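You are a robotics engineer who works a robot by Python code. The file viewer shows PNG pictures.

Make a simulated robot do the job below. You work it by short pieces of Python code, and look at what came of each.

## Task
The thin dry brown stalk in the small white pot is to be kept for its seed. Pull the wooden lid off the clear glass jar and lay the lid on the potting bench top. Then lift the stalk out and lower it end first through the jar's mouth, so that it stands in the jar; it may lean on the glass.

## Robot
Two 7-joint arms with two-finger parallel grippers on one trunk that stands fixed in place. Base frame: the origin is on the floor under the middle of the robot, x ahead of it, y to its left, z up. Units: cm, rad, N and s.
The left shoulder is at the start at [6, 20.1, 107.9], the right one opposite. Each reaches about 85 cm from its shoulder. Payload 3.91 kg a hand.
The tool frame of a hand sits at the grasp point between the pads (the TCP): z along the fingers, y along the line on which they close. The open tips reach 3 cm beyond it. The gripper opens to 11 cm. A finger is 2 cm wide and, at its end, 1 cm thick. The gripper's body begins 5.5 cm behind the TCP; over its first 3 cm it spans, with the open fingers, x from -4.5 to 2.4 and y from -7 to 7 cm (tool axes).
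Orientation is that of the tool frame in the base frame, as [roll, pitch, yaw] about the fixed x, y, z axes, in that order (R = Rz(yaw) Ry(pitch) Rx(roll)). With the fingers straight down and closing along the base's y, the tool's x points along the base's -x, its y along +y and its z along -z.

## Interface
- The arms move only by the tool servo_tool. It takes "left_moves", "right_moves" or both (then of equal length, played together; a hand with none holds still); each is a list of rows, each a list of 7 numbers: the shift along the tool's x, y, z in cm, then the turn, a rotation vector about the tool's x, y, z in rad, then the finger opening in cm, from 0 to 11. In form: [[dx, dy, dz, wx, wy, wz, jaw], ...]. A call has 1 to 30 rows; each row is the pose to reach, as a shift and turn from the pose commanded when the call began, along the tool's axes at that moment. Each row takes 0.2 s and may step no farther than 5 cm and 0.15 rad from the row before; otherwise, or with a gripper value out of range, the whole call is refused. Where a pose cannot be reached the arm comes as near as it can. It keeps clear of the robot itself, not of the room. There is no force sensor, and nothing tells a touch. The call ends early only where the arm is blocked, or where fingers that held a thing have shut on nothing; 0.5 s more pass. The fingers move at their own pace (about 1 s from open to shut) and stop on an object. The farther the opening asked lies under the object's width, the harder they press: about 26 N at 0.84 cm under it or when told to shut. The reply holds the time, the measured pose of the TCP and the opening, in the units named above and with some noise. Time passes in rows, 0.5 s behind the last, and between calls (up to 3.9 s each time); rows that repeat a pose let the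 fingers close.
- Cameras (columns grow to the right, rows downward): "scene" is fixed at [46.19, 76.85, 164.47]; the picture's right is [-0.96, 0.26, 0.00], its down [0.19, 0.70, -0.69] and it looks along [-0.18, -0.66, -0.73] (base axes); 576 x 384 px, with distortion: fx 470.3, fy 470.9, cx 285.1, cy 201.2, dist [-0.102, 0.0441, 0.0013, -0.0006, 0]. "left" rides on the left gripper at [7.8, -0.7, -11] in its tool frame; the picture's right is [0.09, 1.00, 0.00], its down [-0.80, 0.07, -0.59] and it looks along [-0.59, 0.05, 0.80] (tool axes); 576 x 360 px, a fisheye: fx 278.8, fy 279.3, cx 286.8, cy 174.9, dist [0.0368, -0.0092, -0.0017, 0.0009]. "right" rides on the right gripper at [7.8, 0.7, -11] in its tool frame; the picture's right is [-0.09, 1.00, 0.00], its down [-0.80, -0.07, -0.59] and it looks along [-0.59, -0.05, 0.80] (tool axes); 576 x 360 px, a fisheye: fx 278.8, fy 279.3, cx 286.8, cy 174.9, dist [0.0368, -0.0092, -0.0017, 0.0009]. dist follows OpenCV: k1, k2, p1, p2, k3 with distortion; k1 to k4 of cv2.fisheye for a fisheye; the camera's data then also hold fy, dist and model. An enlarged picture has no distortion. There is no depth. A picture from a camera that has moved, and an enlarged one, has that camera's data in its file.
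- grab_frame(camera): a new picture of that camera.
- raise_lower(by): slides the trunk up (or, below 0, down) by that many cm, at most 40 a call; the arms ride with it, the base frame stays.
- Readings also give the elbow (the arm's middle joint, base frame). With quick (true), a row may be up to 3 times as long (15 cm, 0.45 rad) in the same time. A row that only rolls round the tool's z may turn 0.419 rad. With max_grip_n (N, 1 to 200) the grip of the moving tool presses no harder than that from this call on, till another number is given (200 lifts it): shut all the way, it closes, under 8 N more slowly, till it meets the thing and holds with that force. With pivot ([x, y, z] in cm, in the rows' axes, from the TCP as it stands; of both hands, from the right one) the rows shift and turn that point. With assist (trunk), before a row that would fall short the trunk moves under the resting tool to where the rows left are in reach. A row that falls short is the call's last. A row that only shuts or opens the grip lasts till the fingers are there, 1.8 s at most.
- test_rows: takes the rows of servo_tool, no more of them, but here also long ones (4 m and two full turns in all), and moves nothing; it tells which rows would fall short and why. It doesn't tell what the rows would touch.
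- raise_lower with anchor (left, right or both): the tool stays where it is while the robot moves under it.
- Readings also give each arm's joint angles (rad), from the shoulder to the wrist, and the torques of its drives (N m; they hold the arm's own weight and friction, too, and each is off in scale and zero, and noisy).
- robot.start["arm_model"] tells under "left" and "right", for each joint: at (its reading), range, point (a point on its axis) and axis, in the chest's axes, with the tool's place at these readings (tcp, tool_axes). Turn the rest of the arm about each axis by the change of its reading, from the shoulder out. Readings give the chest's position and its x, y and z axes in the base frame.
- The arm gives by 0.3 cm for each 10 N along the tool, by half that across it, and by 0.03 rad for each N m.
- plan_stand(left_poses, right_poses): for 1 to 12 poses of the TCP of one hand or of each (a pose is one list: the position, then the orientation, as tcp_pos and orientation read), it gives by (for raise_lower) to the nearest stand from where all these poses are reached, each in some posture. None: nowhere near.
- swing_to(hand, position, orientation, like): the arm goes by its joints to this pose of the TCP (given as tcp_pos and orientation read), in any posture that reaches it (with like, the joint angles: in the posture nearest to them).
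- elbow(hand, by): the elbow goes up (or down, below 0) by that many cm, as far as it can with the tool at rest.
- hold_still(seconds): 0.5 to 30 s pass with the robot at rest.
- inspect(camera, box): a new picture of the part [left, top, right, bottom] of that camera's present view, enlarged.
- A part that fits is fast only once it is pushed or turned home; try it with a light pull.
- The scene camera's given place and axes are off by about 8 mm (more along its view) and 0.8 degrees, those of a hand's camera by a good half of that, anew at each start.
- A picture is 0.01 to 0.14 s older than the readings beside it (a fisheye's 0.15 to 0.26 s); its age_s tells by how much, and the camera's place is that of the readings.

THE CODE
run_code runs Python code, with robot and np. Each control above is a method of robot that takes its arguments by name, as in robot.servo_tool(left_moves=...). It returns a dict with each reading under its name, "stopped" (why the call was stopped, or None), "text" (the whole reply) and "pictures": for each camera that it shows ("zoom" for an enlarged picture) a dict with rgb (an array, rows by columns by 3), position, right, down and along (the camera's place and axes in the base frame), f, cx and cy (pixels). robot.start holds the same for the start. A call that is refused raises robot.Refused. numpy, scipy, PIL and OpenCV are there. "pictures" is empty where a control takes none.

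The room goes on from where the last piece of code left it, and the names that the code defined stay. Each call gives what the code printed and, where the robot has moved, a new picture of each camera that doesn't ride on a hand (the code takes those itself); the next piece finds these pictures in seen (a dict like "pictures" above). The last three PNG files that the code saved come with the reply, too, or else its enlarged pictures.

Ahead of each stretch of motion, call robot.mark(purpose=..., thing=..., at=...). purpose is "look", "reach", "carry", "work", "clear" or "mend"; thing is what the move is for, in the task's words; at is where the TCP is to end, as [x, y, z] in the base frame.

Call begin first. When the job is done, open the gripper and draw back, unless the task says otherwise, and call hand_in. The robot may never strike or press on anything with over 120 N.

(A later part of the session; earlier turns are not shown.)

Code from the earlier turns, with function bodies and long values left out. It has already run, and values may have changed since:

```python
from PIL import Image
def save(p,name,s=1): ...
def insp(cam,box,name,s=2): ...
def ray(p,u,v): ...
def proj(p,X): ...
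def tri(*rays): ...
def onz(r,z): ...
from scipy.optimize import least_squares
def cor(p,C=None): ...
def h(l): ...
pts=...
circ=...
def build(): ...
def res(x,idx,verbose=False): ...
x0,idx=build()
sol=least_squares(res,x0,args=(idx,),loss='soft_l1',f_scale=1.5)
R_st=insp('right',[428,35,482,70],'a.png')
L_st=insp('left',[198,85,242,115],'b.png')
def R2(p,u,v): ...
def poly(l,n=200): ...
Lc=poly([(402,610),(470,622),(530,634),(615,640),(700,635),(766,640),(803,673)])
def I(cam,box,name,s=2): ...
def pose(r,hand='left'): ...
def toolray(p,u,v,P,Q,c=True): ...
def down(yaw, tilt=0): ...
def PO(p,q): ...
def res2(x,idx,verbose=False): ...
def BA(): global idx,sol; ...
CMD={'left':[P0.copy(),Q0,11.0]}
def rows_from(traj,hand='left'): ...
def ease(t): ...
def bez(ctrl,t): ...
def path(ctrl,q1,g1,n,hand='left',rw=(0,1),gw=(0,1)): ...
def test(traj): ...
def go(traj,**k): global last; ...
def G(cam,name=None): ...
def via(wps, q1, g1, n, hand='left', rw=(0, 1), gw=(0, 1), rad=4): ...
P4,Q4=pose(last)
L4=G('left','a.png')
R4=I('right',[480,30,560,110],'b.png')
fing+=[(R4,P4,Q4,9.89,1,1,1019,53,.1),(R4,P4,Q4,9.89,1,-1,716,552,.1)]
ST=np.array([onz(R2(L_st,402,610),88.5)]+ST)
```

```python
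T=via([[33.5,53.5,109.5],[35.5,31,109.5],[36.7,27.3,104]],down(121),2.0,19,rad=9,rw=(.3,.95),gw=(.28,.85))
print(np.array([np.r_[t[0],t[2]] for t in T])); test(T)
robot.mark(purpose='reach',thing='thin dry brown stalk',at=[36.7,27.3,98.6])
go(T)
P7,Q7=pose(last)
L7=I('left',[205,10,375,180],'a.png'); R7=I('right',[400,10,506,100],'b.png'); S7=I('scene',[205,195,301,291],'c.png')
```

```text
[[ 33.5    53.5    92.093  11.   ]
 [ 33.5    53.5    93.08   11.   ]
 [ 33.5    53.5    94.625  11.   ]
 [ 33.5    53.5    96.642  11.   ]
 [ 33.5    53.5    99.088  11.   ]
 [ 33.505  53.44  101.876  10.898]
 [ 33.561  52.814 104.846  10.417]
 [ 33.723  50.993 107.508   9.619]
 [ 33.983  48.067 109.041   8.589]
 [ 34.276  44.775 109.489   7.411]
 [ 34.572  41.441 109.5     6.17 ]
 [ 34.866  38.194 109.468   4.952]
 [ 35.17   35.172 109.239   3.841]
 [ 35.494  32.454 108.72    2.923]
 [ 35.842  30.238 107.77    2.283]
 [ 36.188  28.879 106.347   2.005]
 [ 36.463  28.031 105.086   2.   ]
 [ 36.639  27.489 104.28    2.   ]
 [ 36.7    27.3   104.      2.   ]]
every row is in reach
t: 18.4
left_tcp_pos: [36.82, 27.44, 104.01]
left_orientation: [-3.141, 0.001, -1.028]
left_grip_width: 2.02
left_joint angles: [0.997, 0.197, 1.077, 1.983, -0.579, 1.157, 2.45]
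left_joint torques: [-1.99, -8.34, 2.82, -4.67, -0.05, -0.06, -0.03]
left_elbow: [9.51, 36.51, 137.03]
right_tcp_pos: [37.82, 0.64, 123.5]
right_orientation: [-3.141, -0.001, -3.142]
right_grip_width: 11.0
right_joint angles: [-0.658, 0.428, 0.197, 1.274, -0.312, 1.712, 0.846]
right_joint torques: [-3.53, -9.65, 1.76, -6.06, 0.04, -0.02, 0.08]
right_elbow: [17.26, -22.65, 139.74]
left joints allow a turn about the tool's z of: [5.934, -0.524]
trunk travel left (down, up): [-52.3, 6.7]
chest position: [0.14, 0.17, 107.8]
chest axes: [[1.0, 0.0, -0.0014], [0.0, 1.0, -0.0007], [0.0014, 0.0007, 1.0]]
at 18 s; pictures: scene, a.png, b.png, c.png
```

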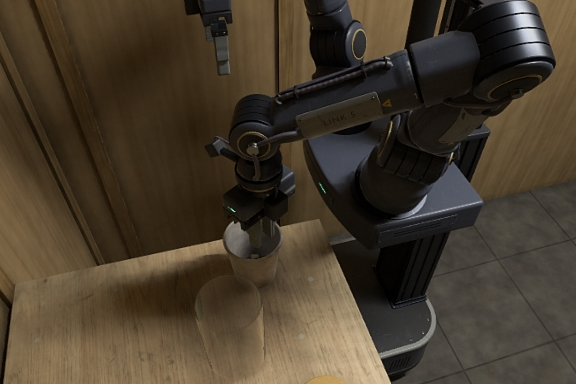

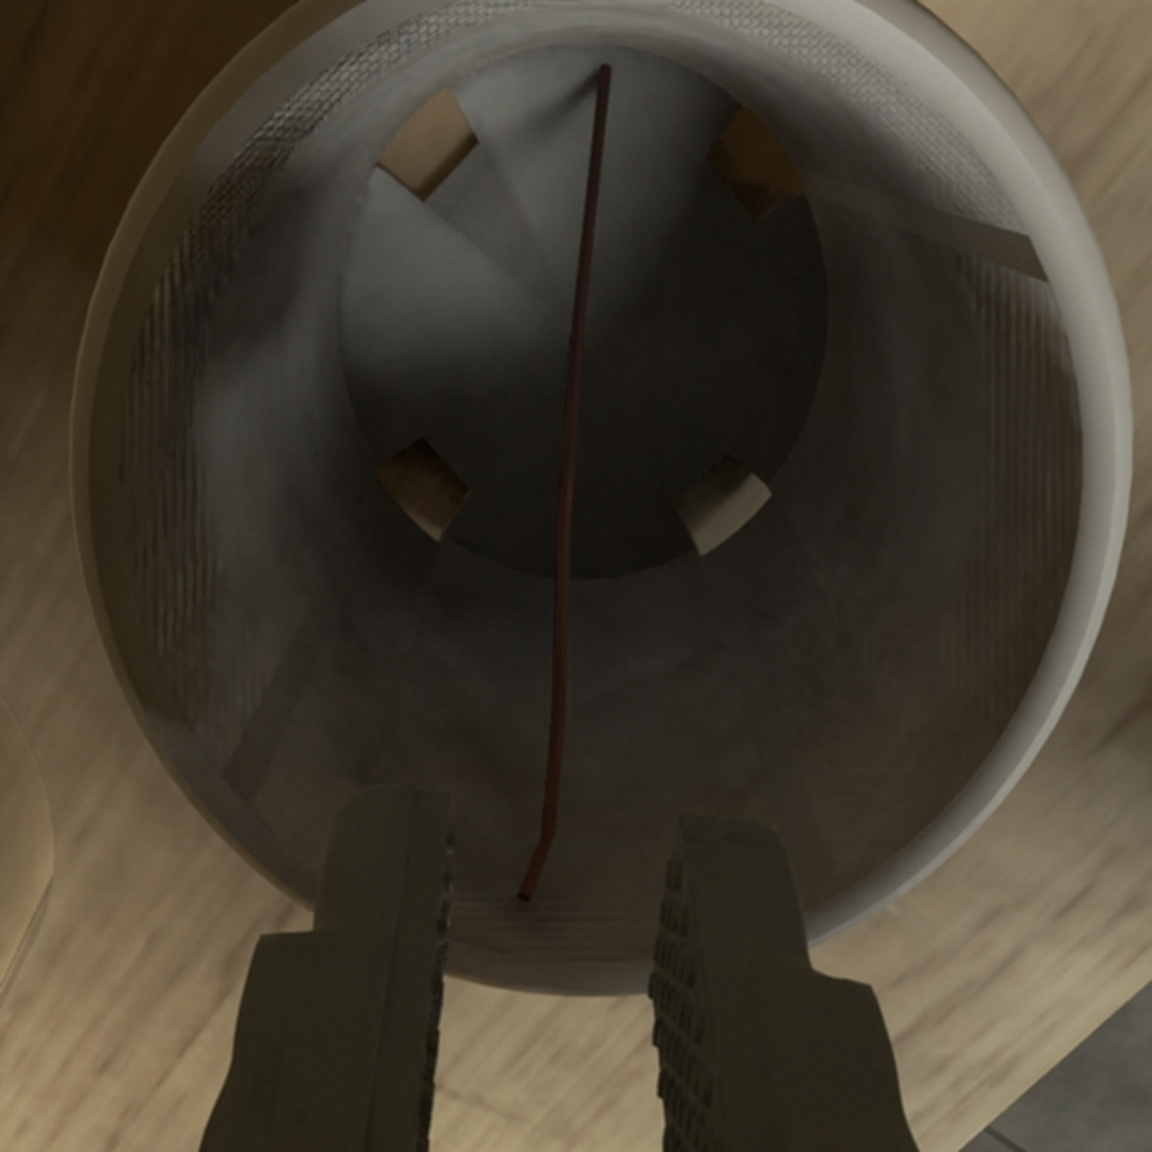

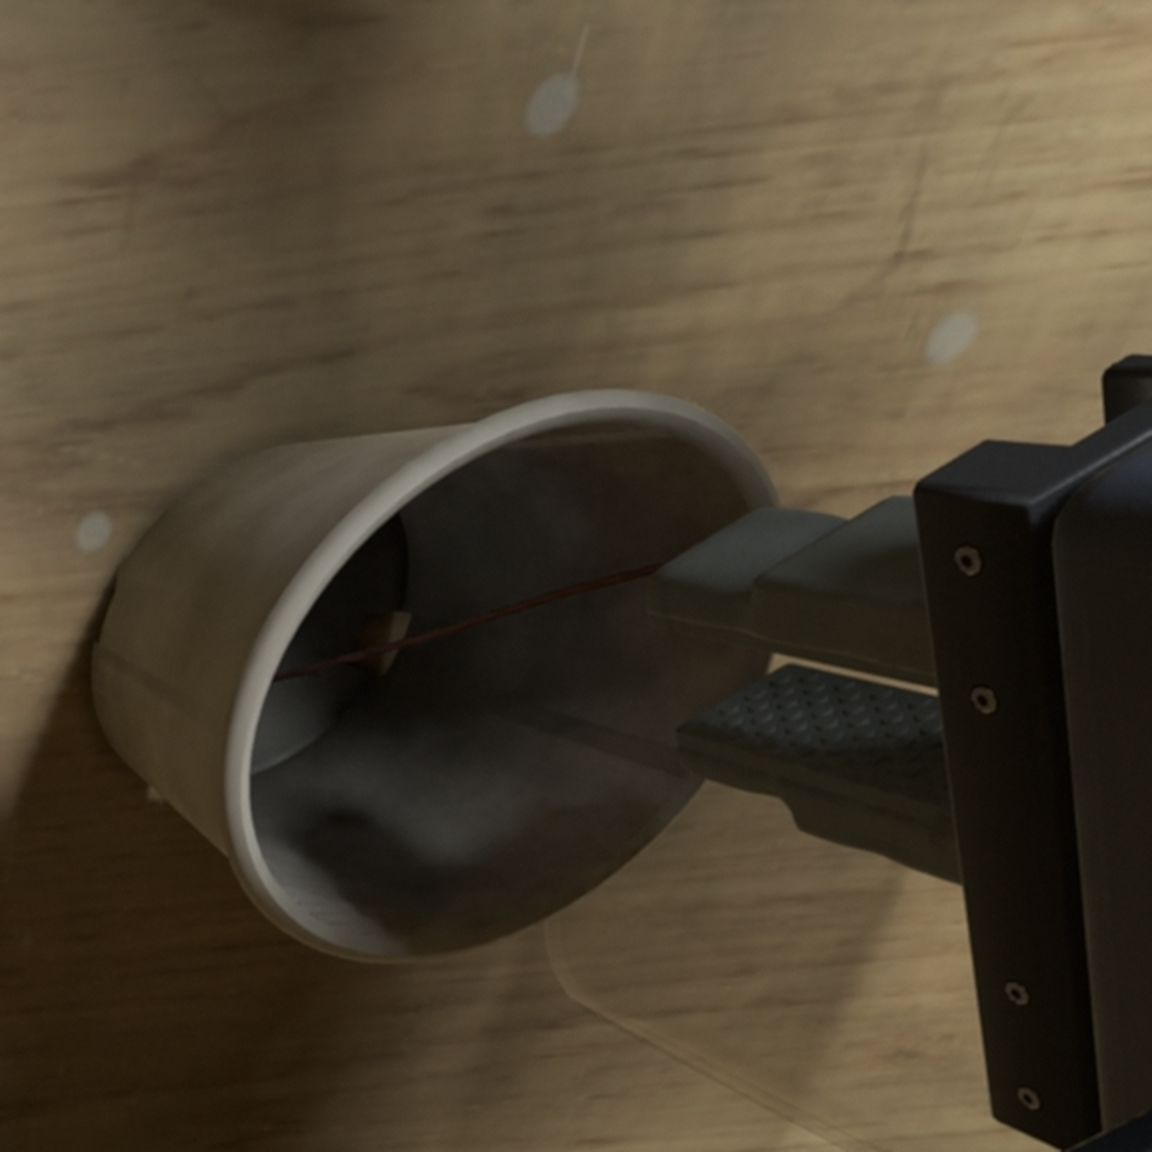

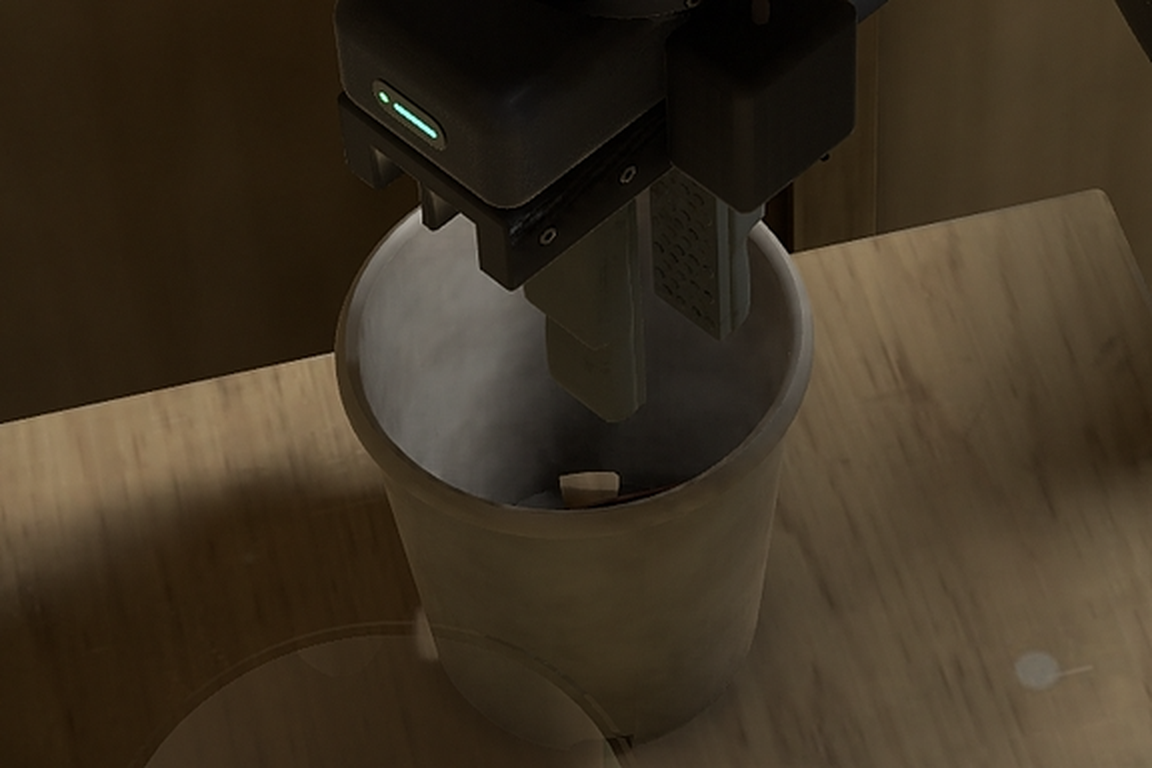

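```python
circ['potrim'].append((L7,[(600,996),(460,981),(290,902),(170,775),(90,600),(850,928),(980,830),(1080,675),(1130,480)]))
fing+=[(R7,P7,Q7,2.02,1,-1,677,731,.08),(R7,P7,Q7,2.02,-1,-1,788,664,.08),(S7,P7,Q7,2.02,-1,1,720,340,.07),(S7,P7,Q7,2.02,1,1,655,290,.07),(L7,P7,Q7,2.02,1,1,679,815,.04),(L7,P7,Q7,2.02,1,-1,451,794,.04)]
BA()
kink,e1=tri(R2(R_st,897,449),R2(L_st,766,640),R2(L7,548,832))
top,e2=tri(R2(R_st,1012,451),R2(L7,524,897))
foot,e3=tri(R2(L_st,402,610),R2(L7,605,68))
print(kink,e1,top,e2,foot,e3,np.linalg.norm(top-foot))
Lc7=poly([(605,68),(592,200),(576,340),(565,520),(561,640),(558,730),(548,832),(524,897)],400)
ST=[foot]
for uv in [(95,679),(250,638),(420,592),(550,550),(700,500),(800,474),(897,449),(950,450),(1012,451)]:
    r=R2(R_st,*uv); c=[tri(r,R2(L7,*w)) for w in Lc7]
    i=np.argmin([np.linalg.norm(np.cross(k[0]-r[0],r[1])) for k in c]); ST.append(c[i][0])
ST=np.array(ST); pc=sol.x[idx['potrimin']]
print(np.c_[ST,Q7.inv().apply(ST-P7),np.hypot(*(ST[:,:2]-pc[:2]).T)])
print('pot centre in tool',Q7.inv().apply(pc[:3]-P7))
for uv in [(1082,480),(1040,690),(950,810),(830,905)]:
    print(np.array([np.hypot(*(onz(R2(L7,*uv),z)[:2]-pc[:2])) for z in (98.3,98.6,98.9)]))
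for uv in [(828,310),(590,579),(342,310),(590,42)]:
    X=onz(R2(L7,*uv),88.4);print(X,np.hypot(*(X[:2]-pc[:2])))
```

```text
w1 [28.277 29.155 87.915] [ 0.4 -0.4  0.1  0.3 -0.1 -0.2  0.6 -0.5  0.2  0.3]
w2 [35.633 20.738 87.915] [-0.1  0.1  0.1 -0. ]
w3 [33.364 39.966 87.915] [ 0.6 -0.9  0.2 -1.  -0.1  1.1  0.1 -1.  -0.7 -0.4 -1.2 -0.3]
k [44.675 48.547 87.915] [ 0.2  0.8  0.9 -1.7  0.1  0.  -1.2  1.1]
w4 [75.496 52.195 87.915] [-0.  -0.1  0.1  0. ]
lidtop [ 44.967  39.932 105.703   4.929] [ 0.3 -0.9 -1.9 -0.  -1.2  0.7  0.5  0.3  0.2  0.1  0.2  0.1 -0.9  1.3
  0.8 -0.  -0.6  0.  -0.1 -1.  -0.5  0.2 -0.8 -0.2 -1.2  0.2  1.6  0.7]
lidbot [ 44.98   39.967 104.566   5.077] [ 0.5 -0.3 -0.3  1.1  0.6  0.4  0.3 -0.1  0.3 -0.6 -1.4  0.7 -0.  -1.2
  0.7  0.5  0.5  0.  -0.4  0.2]
potrim [38.006 24.992 98.973  5.128] [ 0.1  0.   0.4  1.3  1.  -0.1 -0.5 -0.8 -0.5 -0.7  0.  -0.8 -1.1  0.4
  0.4  0.9  1.2  0.7  0.5 -0.1 -0.1 -0.9 -1. ]
potrimin [38.042 24.971 99.087  4.861] [-0.1 -0.5  0.5  0.2  0.6 -0.2 -0.   0.2 -0.6 -0.2  0.1 -0.1  0.3 -0.2]
jarbase [45.04  39.931 88.109  4.951] [ 0.2  0.2 -0.3 -0.2 -0.9  0.6 -0.2  0.   0.5]
potbase [38.125 24.989 88.065  3.811] [ 0.2  0.1  0.5  0.  -0.2 -0.8  0.2 -0.1 -0.5 -0.3  1. ]
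left 1 -1 [-0.3  0.1]; left -1 -1 [-0.8  0.4]; left 1 1 [0.4 0.4]; left -1 1 [ 0.6 -0. ]; scene -1 -1 [ 0.4 -0.5]; scene 1 -1 [-0.4 -0.2]; scene -1 -1 [ 0.4 -0.5]; right 1 -1 [-0.7  0.3]; right -1 -1 [-0.2 -0.3]; right 1 1 [-1.3  0.4]; right -1 1 [-0.6  1. ]; scene -1 -1 [0.3 0.6]; scene -1 1 [-0.4  1.1]; scene -1 -1 [ 1. -0.]; scene -1 1 [-0.1  0.5]; right 1 1 [-0.3  0.5]; right 1 -1 [ 0.3 -0.4]; right 1 1 [-0.2  1. ]; right 1 -1 [0.6 0.4]; right -1 -1 [0.2 0.6]; right 1 1 [-1.2  1.8]; right 1 -1 [-0.3  1.1]; right 1 -1 [ 0.7 -0.1]; right -1 -1 [0.5 0.6]; scene -1 1 [0.2 0.4]; scene 1 1 [0.9 1.3]; left 1 1 [ 0.  -0.4]; left 1 -1 [ 0.1 -0.3]; 
 [0.94  0.072 3.032]
scene [-0.421  0.439  1.292 -0.005  0.003  0.004]
left [-0.165  0.188 -0.182 -0.004  0.009 -0.006]
right [-0.263  0.409 -0.97   0.004 -0.001 -0.   ]
[36.117 28.41  97.224] [0.04, 0.06, 0.08] [36.1   29.009 97.944] [0.05, 0.05] [39.757 22.181 88.623] [0.09, 0.09] 12.119475193506853
[[39.757 22.181 88.623  6.035  0.211 15.381  3.275]
 [38.722 24.268 91.358  3.711  0.017 12.649  0.978]
 [38.186 25.208 92.636  2.628 -0.009 11.371  0.276]
 [37.618 26.133 93.988  1.542 -0.003 10.021  1.237]
 [37.164 26.811 94.886  0.725  0.036  9.124  2.039]
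 [36.659 27.561 95.836 -0.179  0.08   8.174  2.936]
 [36.39  28.015 96.509 -0.706  0.075  7.502  3.463]
 [36.151 28.454 97.103 -1.207  0.053  6.908  3.963]
 [36.13  28.66  97.532 -1.395 -0.036  6.479  4.155]
 [36.117 28.922 97.972 -1.626 -0.16   6.039  4.395]]
pot centre in tool [2.75  0.231 4.92 ]
[4.77  4.684 4.6  ]
[5.034 4.904 4.776]
[5.063 4.909 4.756]
[5.154 4.98  4.807]
[35.255 22.675 88.4  ] 3.611773093948025
[35.655 27.982 88.4  ] 3.841959308938484
[41.064 27.01  88.4  ] 3.645071091299757
[40.136 22.149 88.4  ] 3.51419138047886
at 18 s; pictures: none, as the robot has not moved
```

```python
# rail corner check (no motion)
o,d=toolray(R7,917,487,P7,Q7); print('rail',[o+d*(z-o[2])/d[2] for z in (-5.5,-6,-6.5)])
o,d=toolray(S7,512,290,P7,Q7); print('rail',[o+d*(z-o[2])/d[2] for z in (-5.5,-6,-6.5)])
o,d=toolray(S7,750,212,P7,Q7); print('box',[o+d*(z-o[2])/d[2] for z in (-6,-7,-8)])
tgt=CMD['left'][0]+down(121).apply([0.17,0.06,5.42])
robot.mark(purpose='reach',thing='thin dry brown stalk',at=list(map(float,tgt)))
go(path([tgt],down(121),1.4,7,gw=(0,.4)))
P8,Q8=pose(last)
L8=I('left',[205,10,375,180],'a.png'); R8=I('right',[415,25,490,85],'b.png'); S8=I('scene',[205,195,301,291],'c.png')
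print(Q8.inv().apply(ST-P8))
```

```text
rail [array([ 2.234,  5.529, -5.5  ]), array([ 2.553,  5.804, -6.   ]), array([ 2.872,  6.08 , -6.5  ])]
rail [array([-2.202, -5.435, -5.5  ]), array([-2.524, -5.696, -6.   ]), array([-2.847, -5.957, -6.5  ])]
box [array([-4.393, -1.358, -6.   ]), array([-5.003, -1.962, -7.   ]), array([-5.613, -2.565, -8.   ])]
t: 20.1
left_tcp_pos: [36.81, 27.09, 98.56]
left_orientation: [3.141, 0.001, -1.028]
left_grip_width: 1.52
left_joint angles: [0.911, 0.328, 0.97, 2.066, -0.74, 1.038, 2.587]
left_joint torques: [-2.3, -10.06, 3.39, -3.79, 0.02, -0.04, -0.02]
left_elbow: [12.61, 39.23, 135.1]
right_tcp_pos: [37.82, 0.65, 123.51]
right_orientation: [-3.141, -0.001, -3.142]
right_grip_width: 11.0
right_joint angles: [-0.658, 0.428, 0.197, 1.274, -0.312, 1.712, 0.846]
right_joint torques: [-3.43, -9.93, 1.76, -6.35, 0.0, 0.04, 0.07]
right_elbow: [17.26, -22.65, 139.74]
left joints allow a turn about the tool's z of: [6.109, -0.524]
trunk travel left (down, up): [-52.3, 6.7]
chest position: [0.15, 0.18, 107.8]
chest axes: [[1.0, 0.0, -0.0015], [0.0, 1.0, -0.0008], [0.0015, 0.0008, 1.0]]
[[ 5.735  0.007  9.931]
 [ 3.411 -0.184  7.199]
 [ 2.328 -0.209  5.922]
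 [ 1.242 -0.201  4.571]
 [ 0.425 -0.161  3.674]
 [-0.479 -0.116  2.725]
 [-1.006 -0.12   2.052]
 [-1.507 -0.141  1.458]
 [-1.695 -0.23   1.029]
 [-1.926 -0.353  0.589]]
at 20 s; pictures: scene, a.png, b.png, c.png
```

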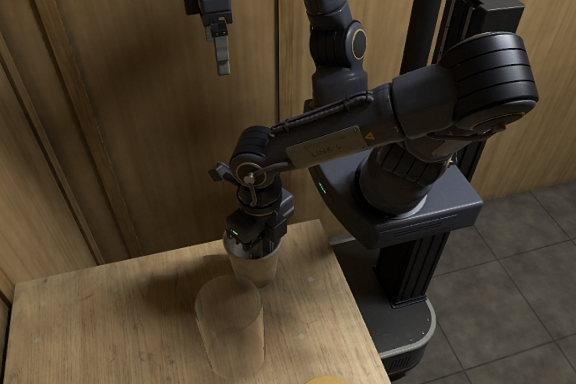

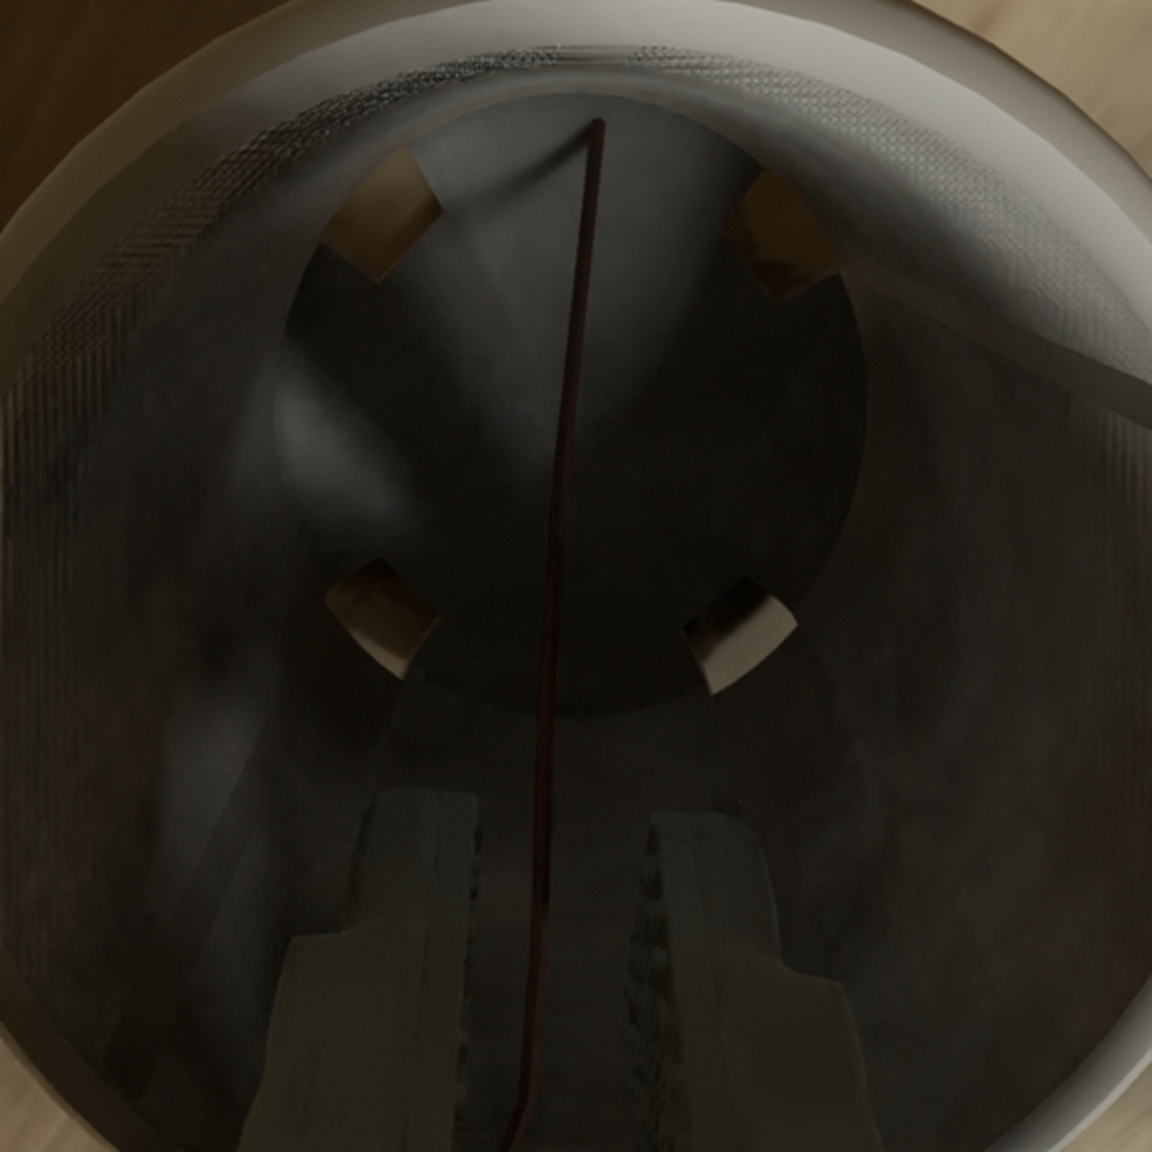

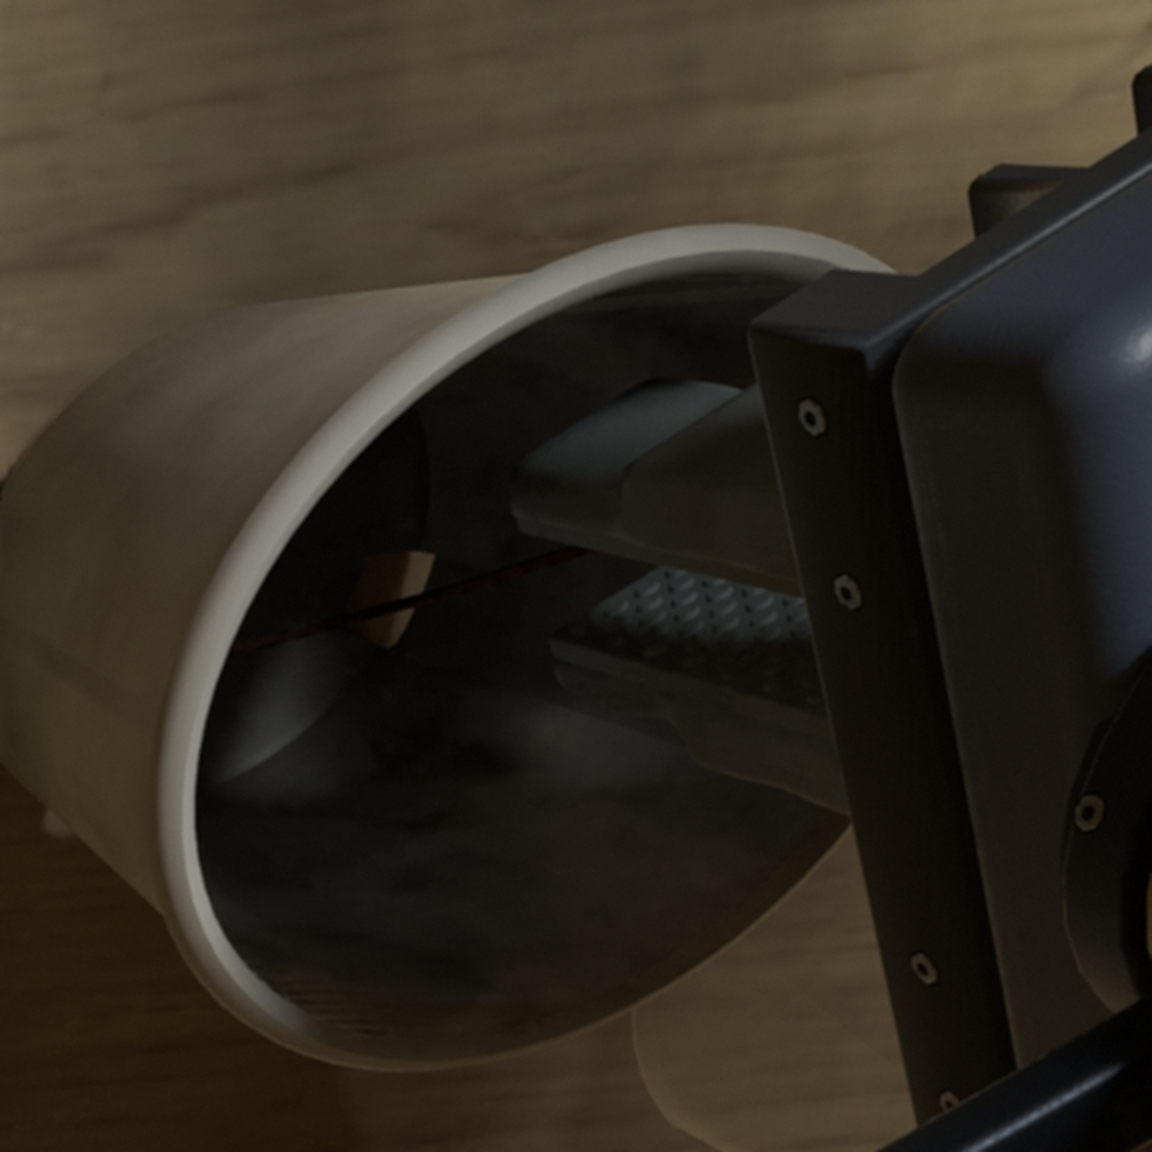

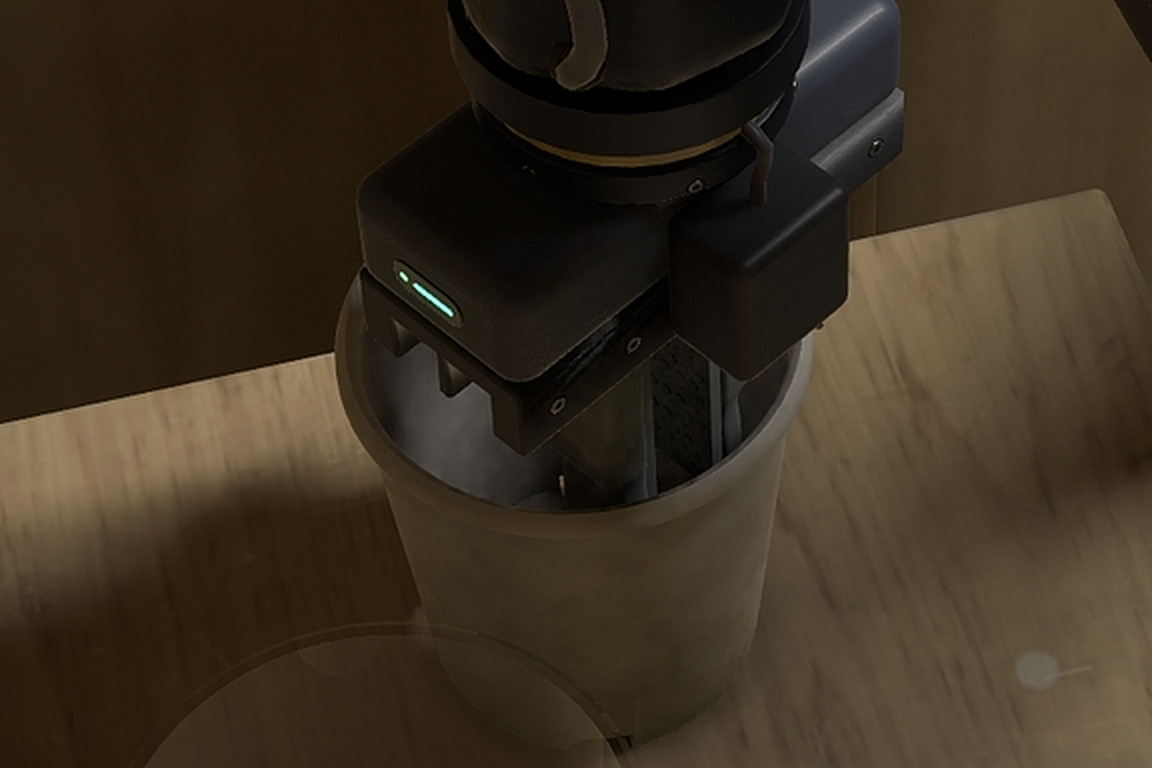

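```python
tgt=CMD['left'][0]+down(121).apply([-0.12,-0.08,0.05])
robot.mark(purpose='reach',thing='thin dry brown stalk',at=list(map(float,tgt)))
go([(tgt,down(121),1.4),(tgt,down(121),0.0)],max_grip_n=8)
P9,Q9=pose(last)
def bright(p,name,g=0.6):
    Image.fromarray((255*(p['rgb']/255.)**g).astype(np.uint8)).resize((p['rgb'].shape[1]*2,p['rgb'].shape[0]*2),Image.LANCZOS).save(name)
L9=I('left',[195,15,385,205],'a.png'); bright(L9,'a.png'); R9=I('right',[415,25,490,85],'b.png'); bright(R9,'b.png')
print(Q9.inv().apply(ST-P9))
```

```text
t: 21.2
left_tcp_pos: [36.73, 27.1, 98.48]
left_orientation: [3.137, 0.001, -1.027]
left_grip_width: 0.33
left_joint angles: [0.916, 0.328, 0.969, 2.065, -0.737, 1.038, 2.58]
left_joint torques: [-2.22, -10.01, 3.48, -4.18, 0.07, 0.12, -0.03]
left_elbow: [12.57, 39.26, 135.04]
right_tcp_pos: [37.82, 0.65, 123.5]
right_orientation: [-3.141, -0.001, -3.142]
right_grip_width: 11.0
right_joint angles: [-0.658, 0.428, 0.197, 1.274, -0.312, 1.712, 0.846]
right_joint torques: [-3.66, -10.35, 1.54, -5.87, -0.01, -0.03, 0.05]
right_elbow: [17.26, -22.65, 139.74]
left joints allow a turn about the tool's z of: [5.934, -0.524]
trunk travel left (down, up): [-52.3, 6.7]
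chest position: [0.14, 0.17, 107.8]
chest axes: [[1.0, 0.0, -0.0014], [0.0, 1.0, -0.0008], [0.0014, 0.0008, 1.0]]
[[ 5.785 -0.09   9.851]
 [ 3.461 -0.272  7.118]
 [ 2.378 -0.293  5.84 ]
 [ 1.292 -0.281  4.49 ]
 [ 0.475 -0.238  3.593]
 [-0.429 -0.19   2.644]
 [-0.956 -0.192  1.971]
 [-1.457 -0.212  1.377]
 [-1.644 -0.298  0.948]
 [-1.876 -0.42   0.508]]
at 21 s; pictures: scene, a.png, b.png
```

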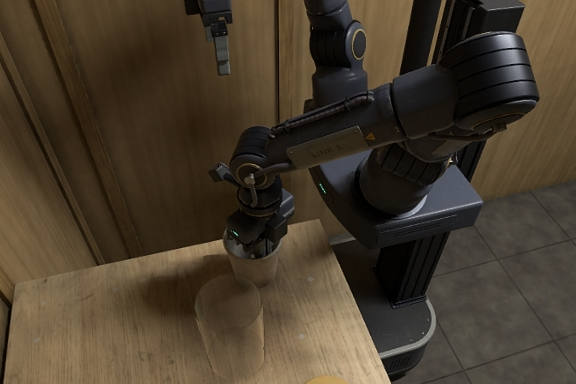

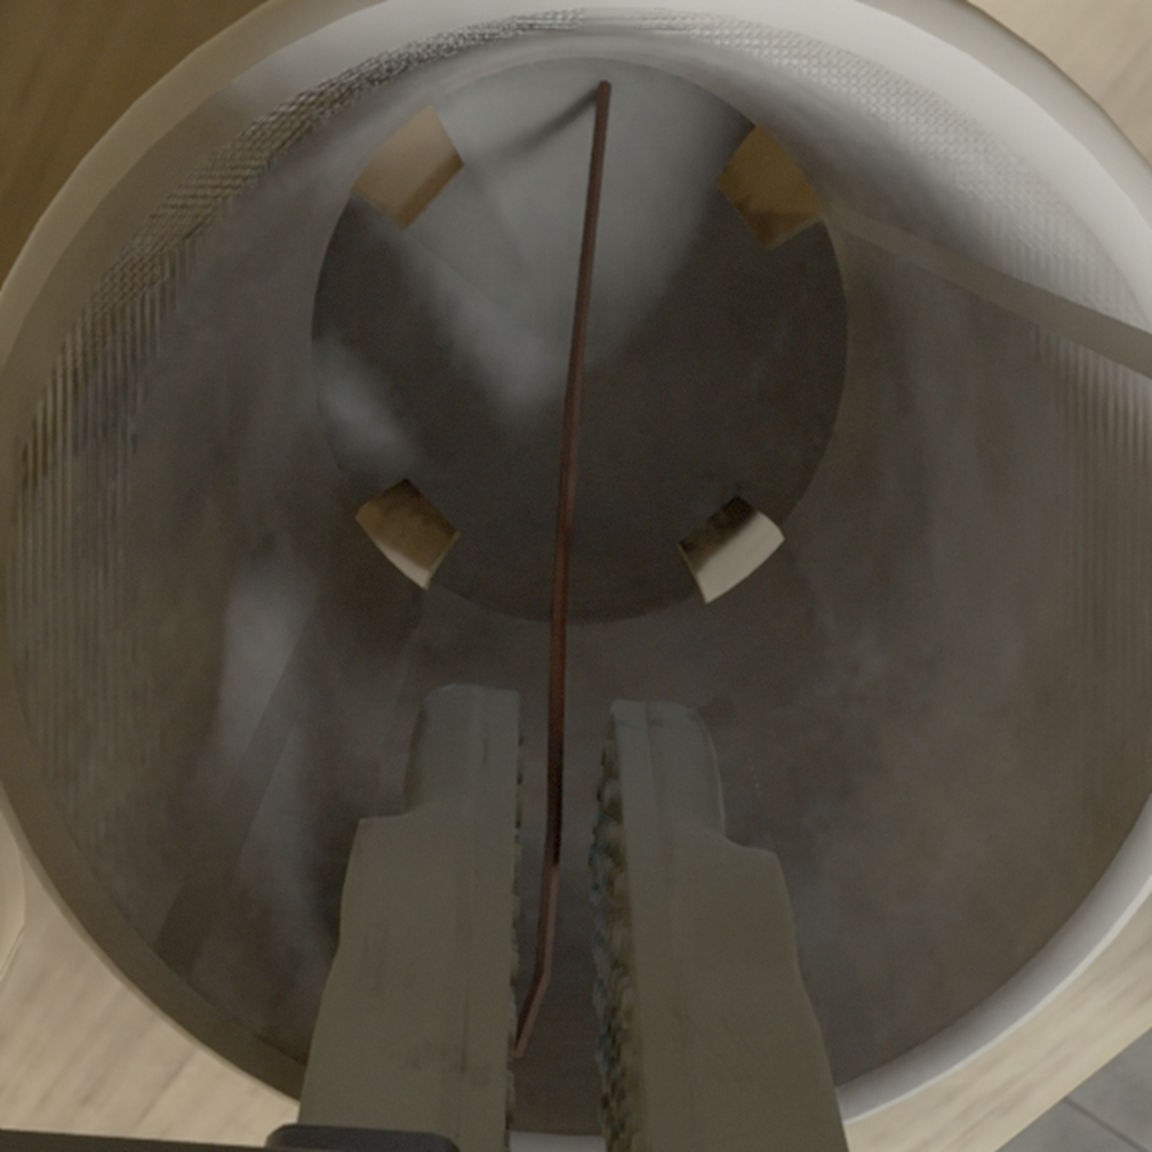

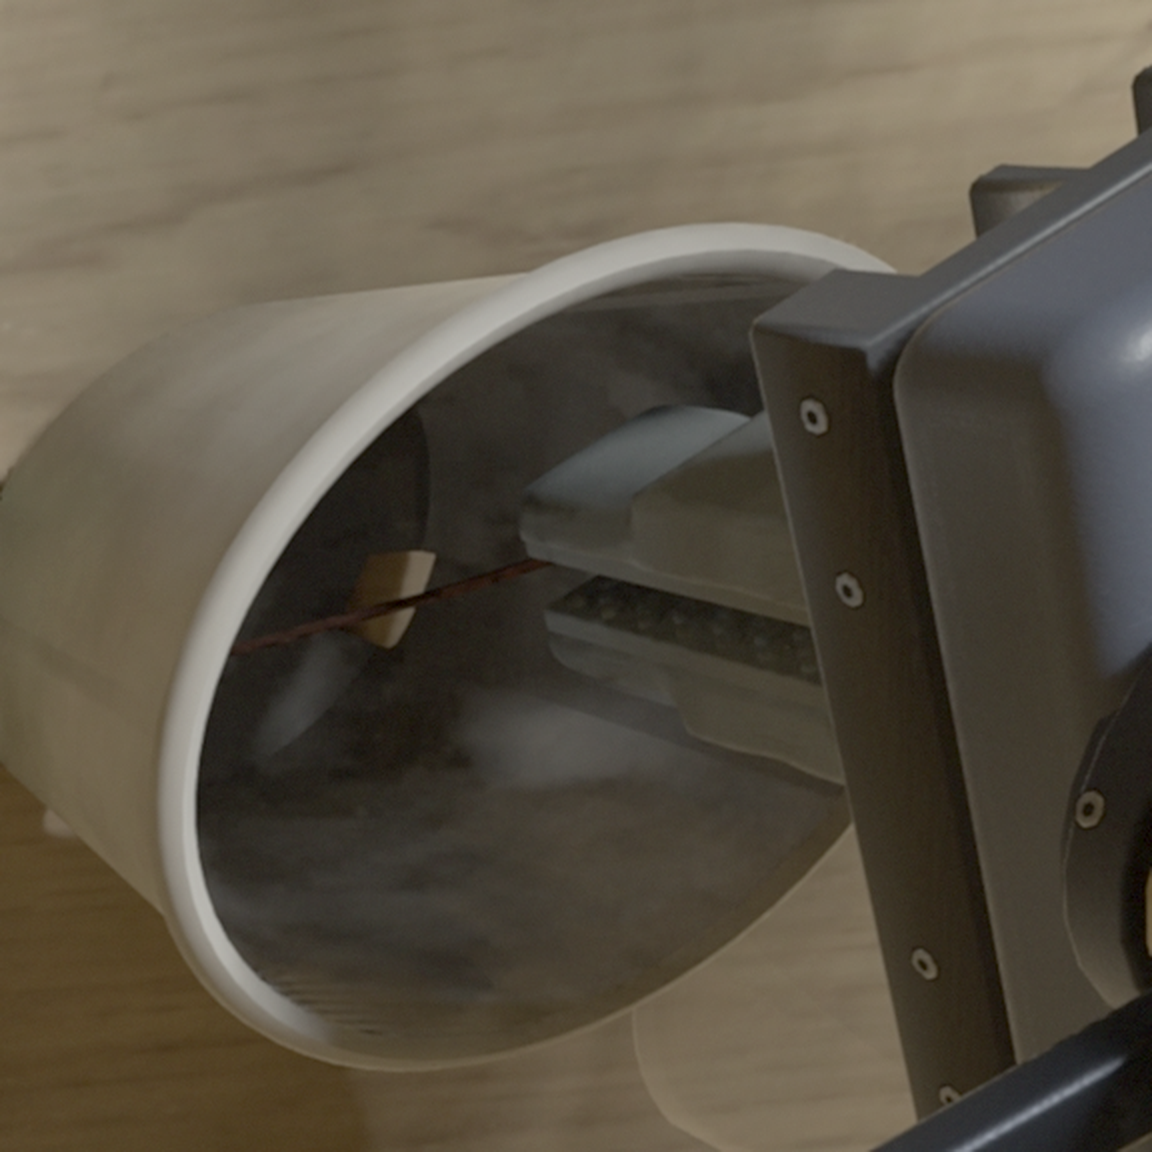

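```python
z=robot.inspect(camera='left',box=[195,15,385,205]); print(z['text'],z.keys())
L9=I('left',[195,15,385,205],'a.png'); bright(L9,'a.png'); R9=I('right',[415,25,490,85],'b.png'); bright(R9,'b.png'); S9=I('scene',[170,255,300,384],'c.png')
```

```text
2.62 times; it has an f, cx and cy of its own dict_keys(['stopped', 'text', '2.62 times; it has an f, cx and cy of its own', 'pictures'])
at 21 s; pictures: a.png, b.png, c.png
```

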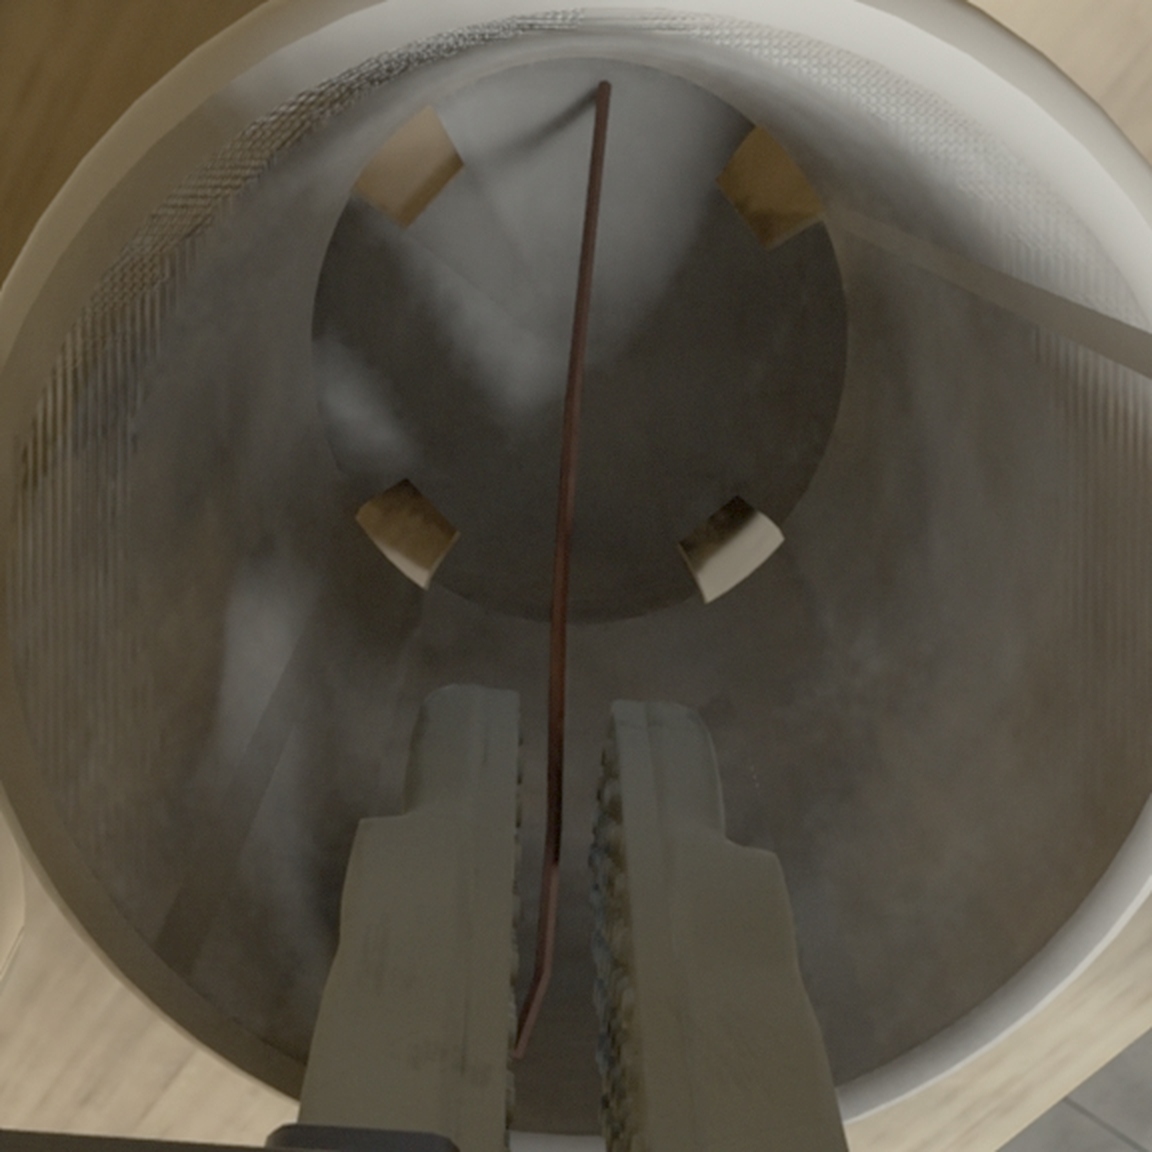

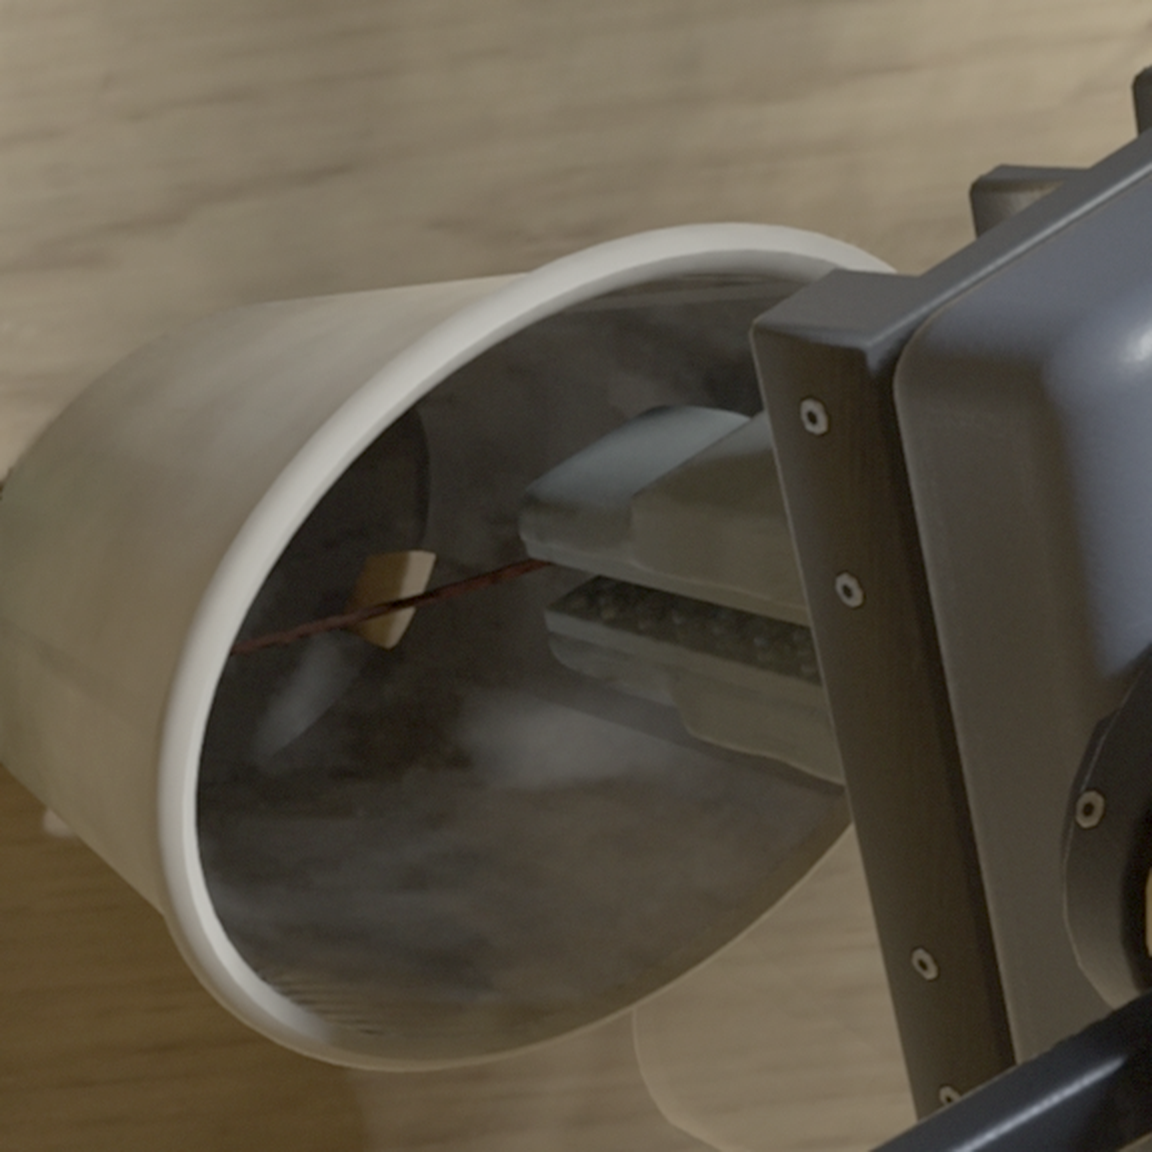

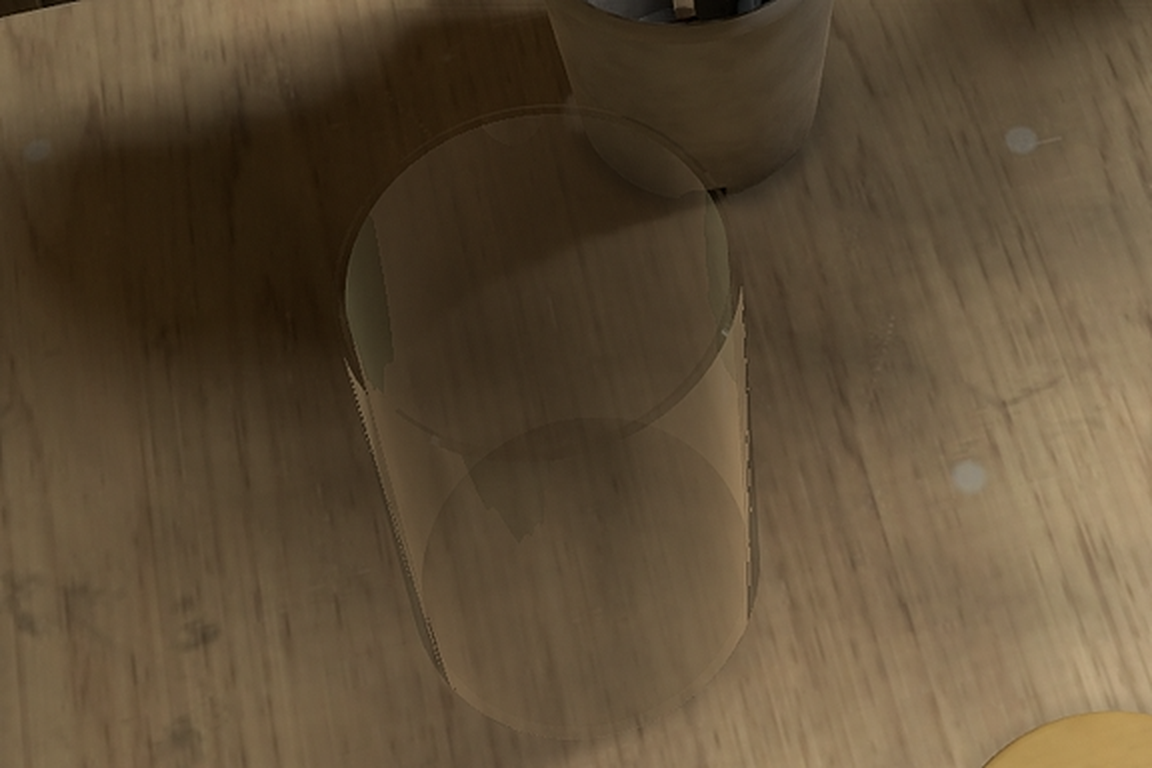

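```python
last=robot.hold_still(seconds=0.5); print(last['left_grip_width'],last['left_tcp_pos'],last['t'])
L9=I('left',[195,15,385,205],'a.png'); bright(L9,'a.png')
def fitc(p,l,z):
    X=np.array([onz(R2(p,*uv),z)[:2] for uv in l]); s=least_squares(lambda c:np.hypot(*(X-c[:2]).T)-c[2],[45,40,4.7]); return s.x,np.abs(s.fun).max()
for z in (104.3,104.55,104.8): print(z,fitc(S9,[(346,290),(372,215),(440,143),(550,113),(650,134),(707,192),(729,270),(700,355),(640,420)],z))
for z in (88,88.3,88.6,88.9): print(z,fitc(S9,[(422,580),(470,468),(590,418),(690,455),(748,560),(748,617),(455,690)],z))
```

```text
0.27 [36.89, 27.14, 98.52] 21.7
104.3 (array([44.87 , 39.934,  4.698]), np.float64(0.09390977992827221))
104.55 (array([44.877, 40.088,  4.678]), np.float64(0.09351134879451273))
104.8 (array([44.883, 40.242,  4.658]), np.float64(0.09311295425930233))
88 (array([45.032, 39.999,  4.812]), np.float64(0.13213530804045792))
88.3 (array([45.038, 40.143,  4.793]), np.float64(0.13160840809648633))
88.6 (array([45.043, 40.288,  4.773]), np.float64(0.13108148155726163))
88.9 (array([45.049, 40.432,  4.754]), np.float64(0.13055455841604147))
at 22 s; pictures: scene, a.png
```

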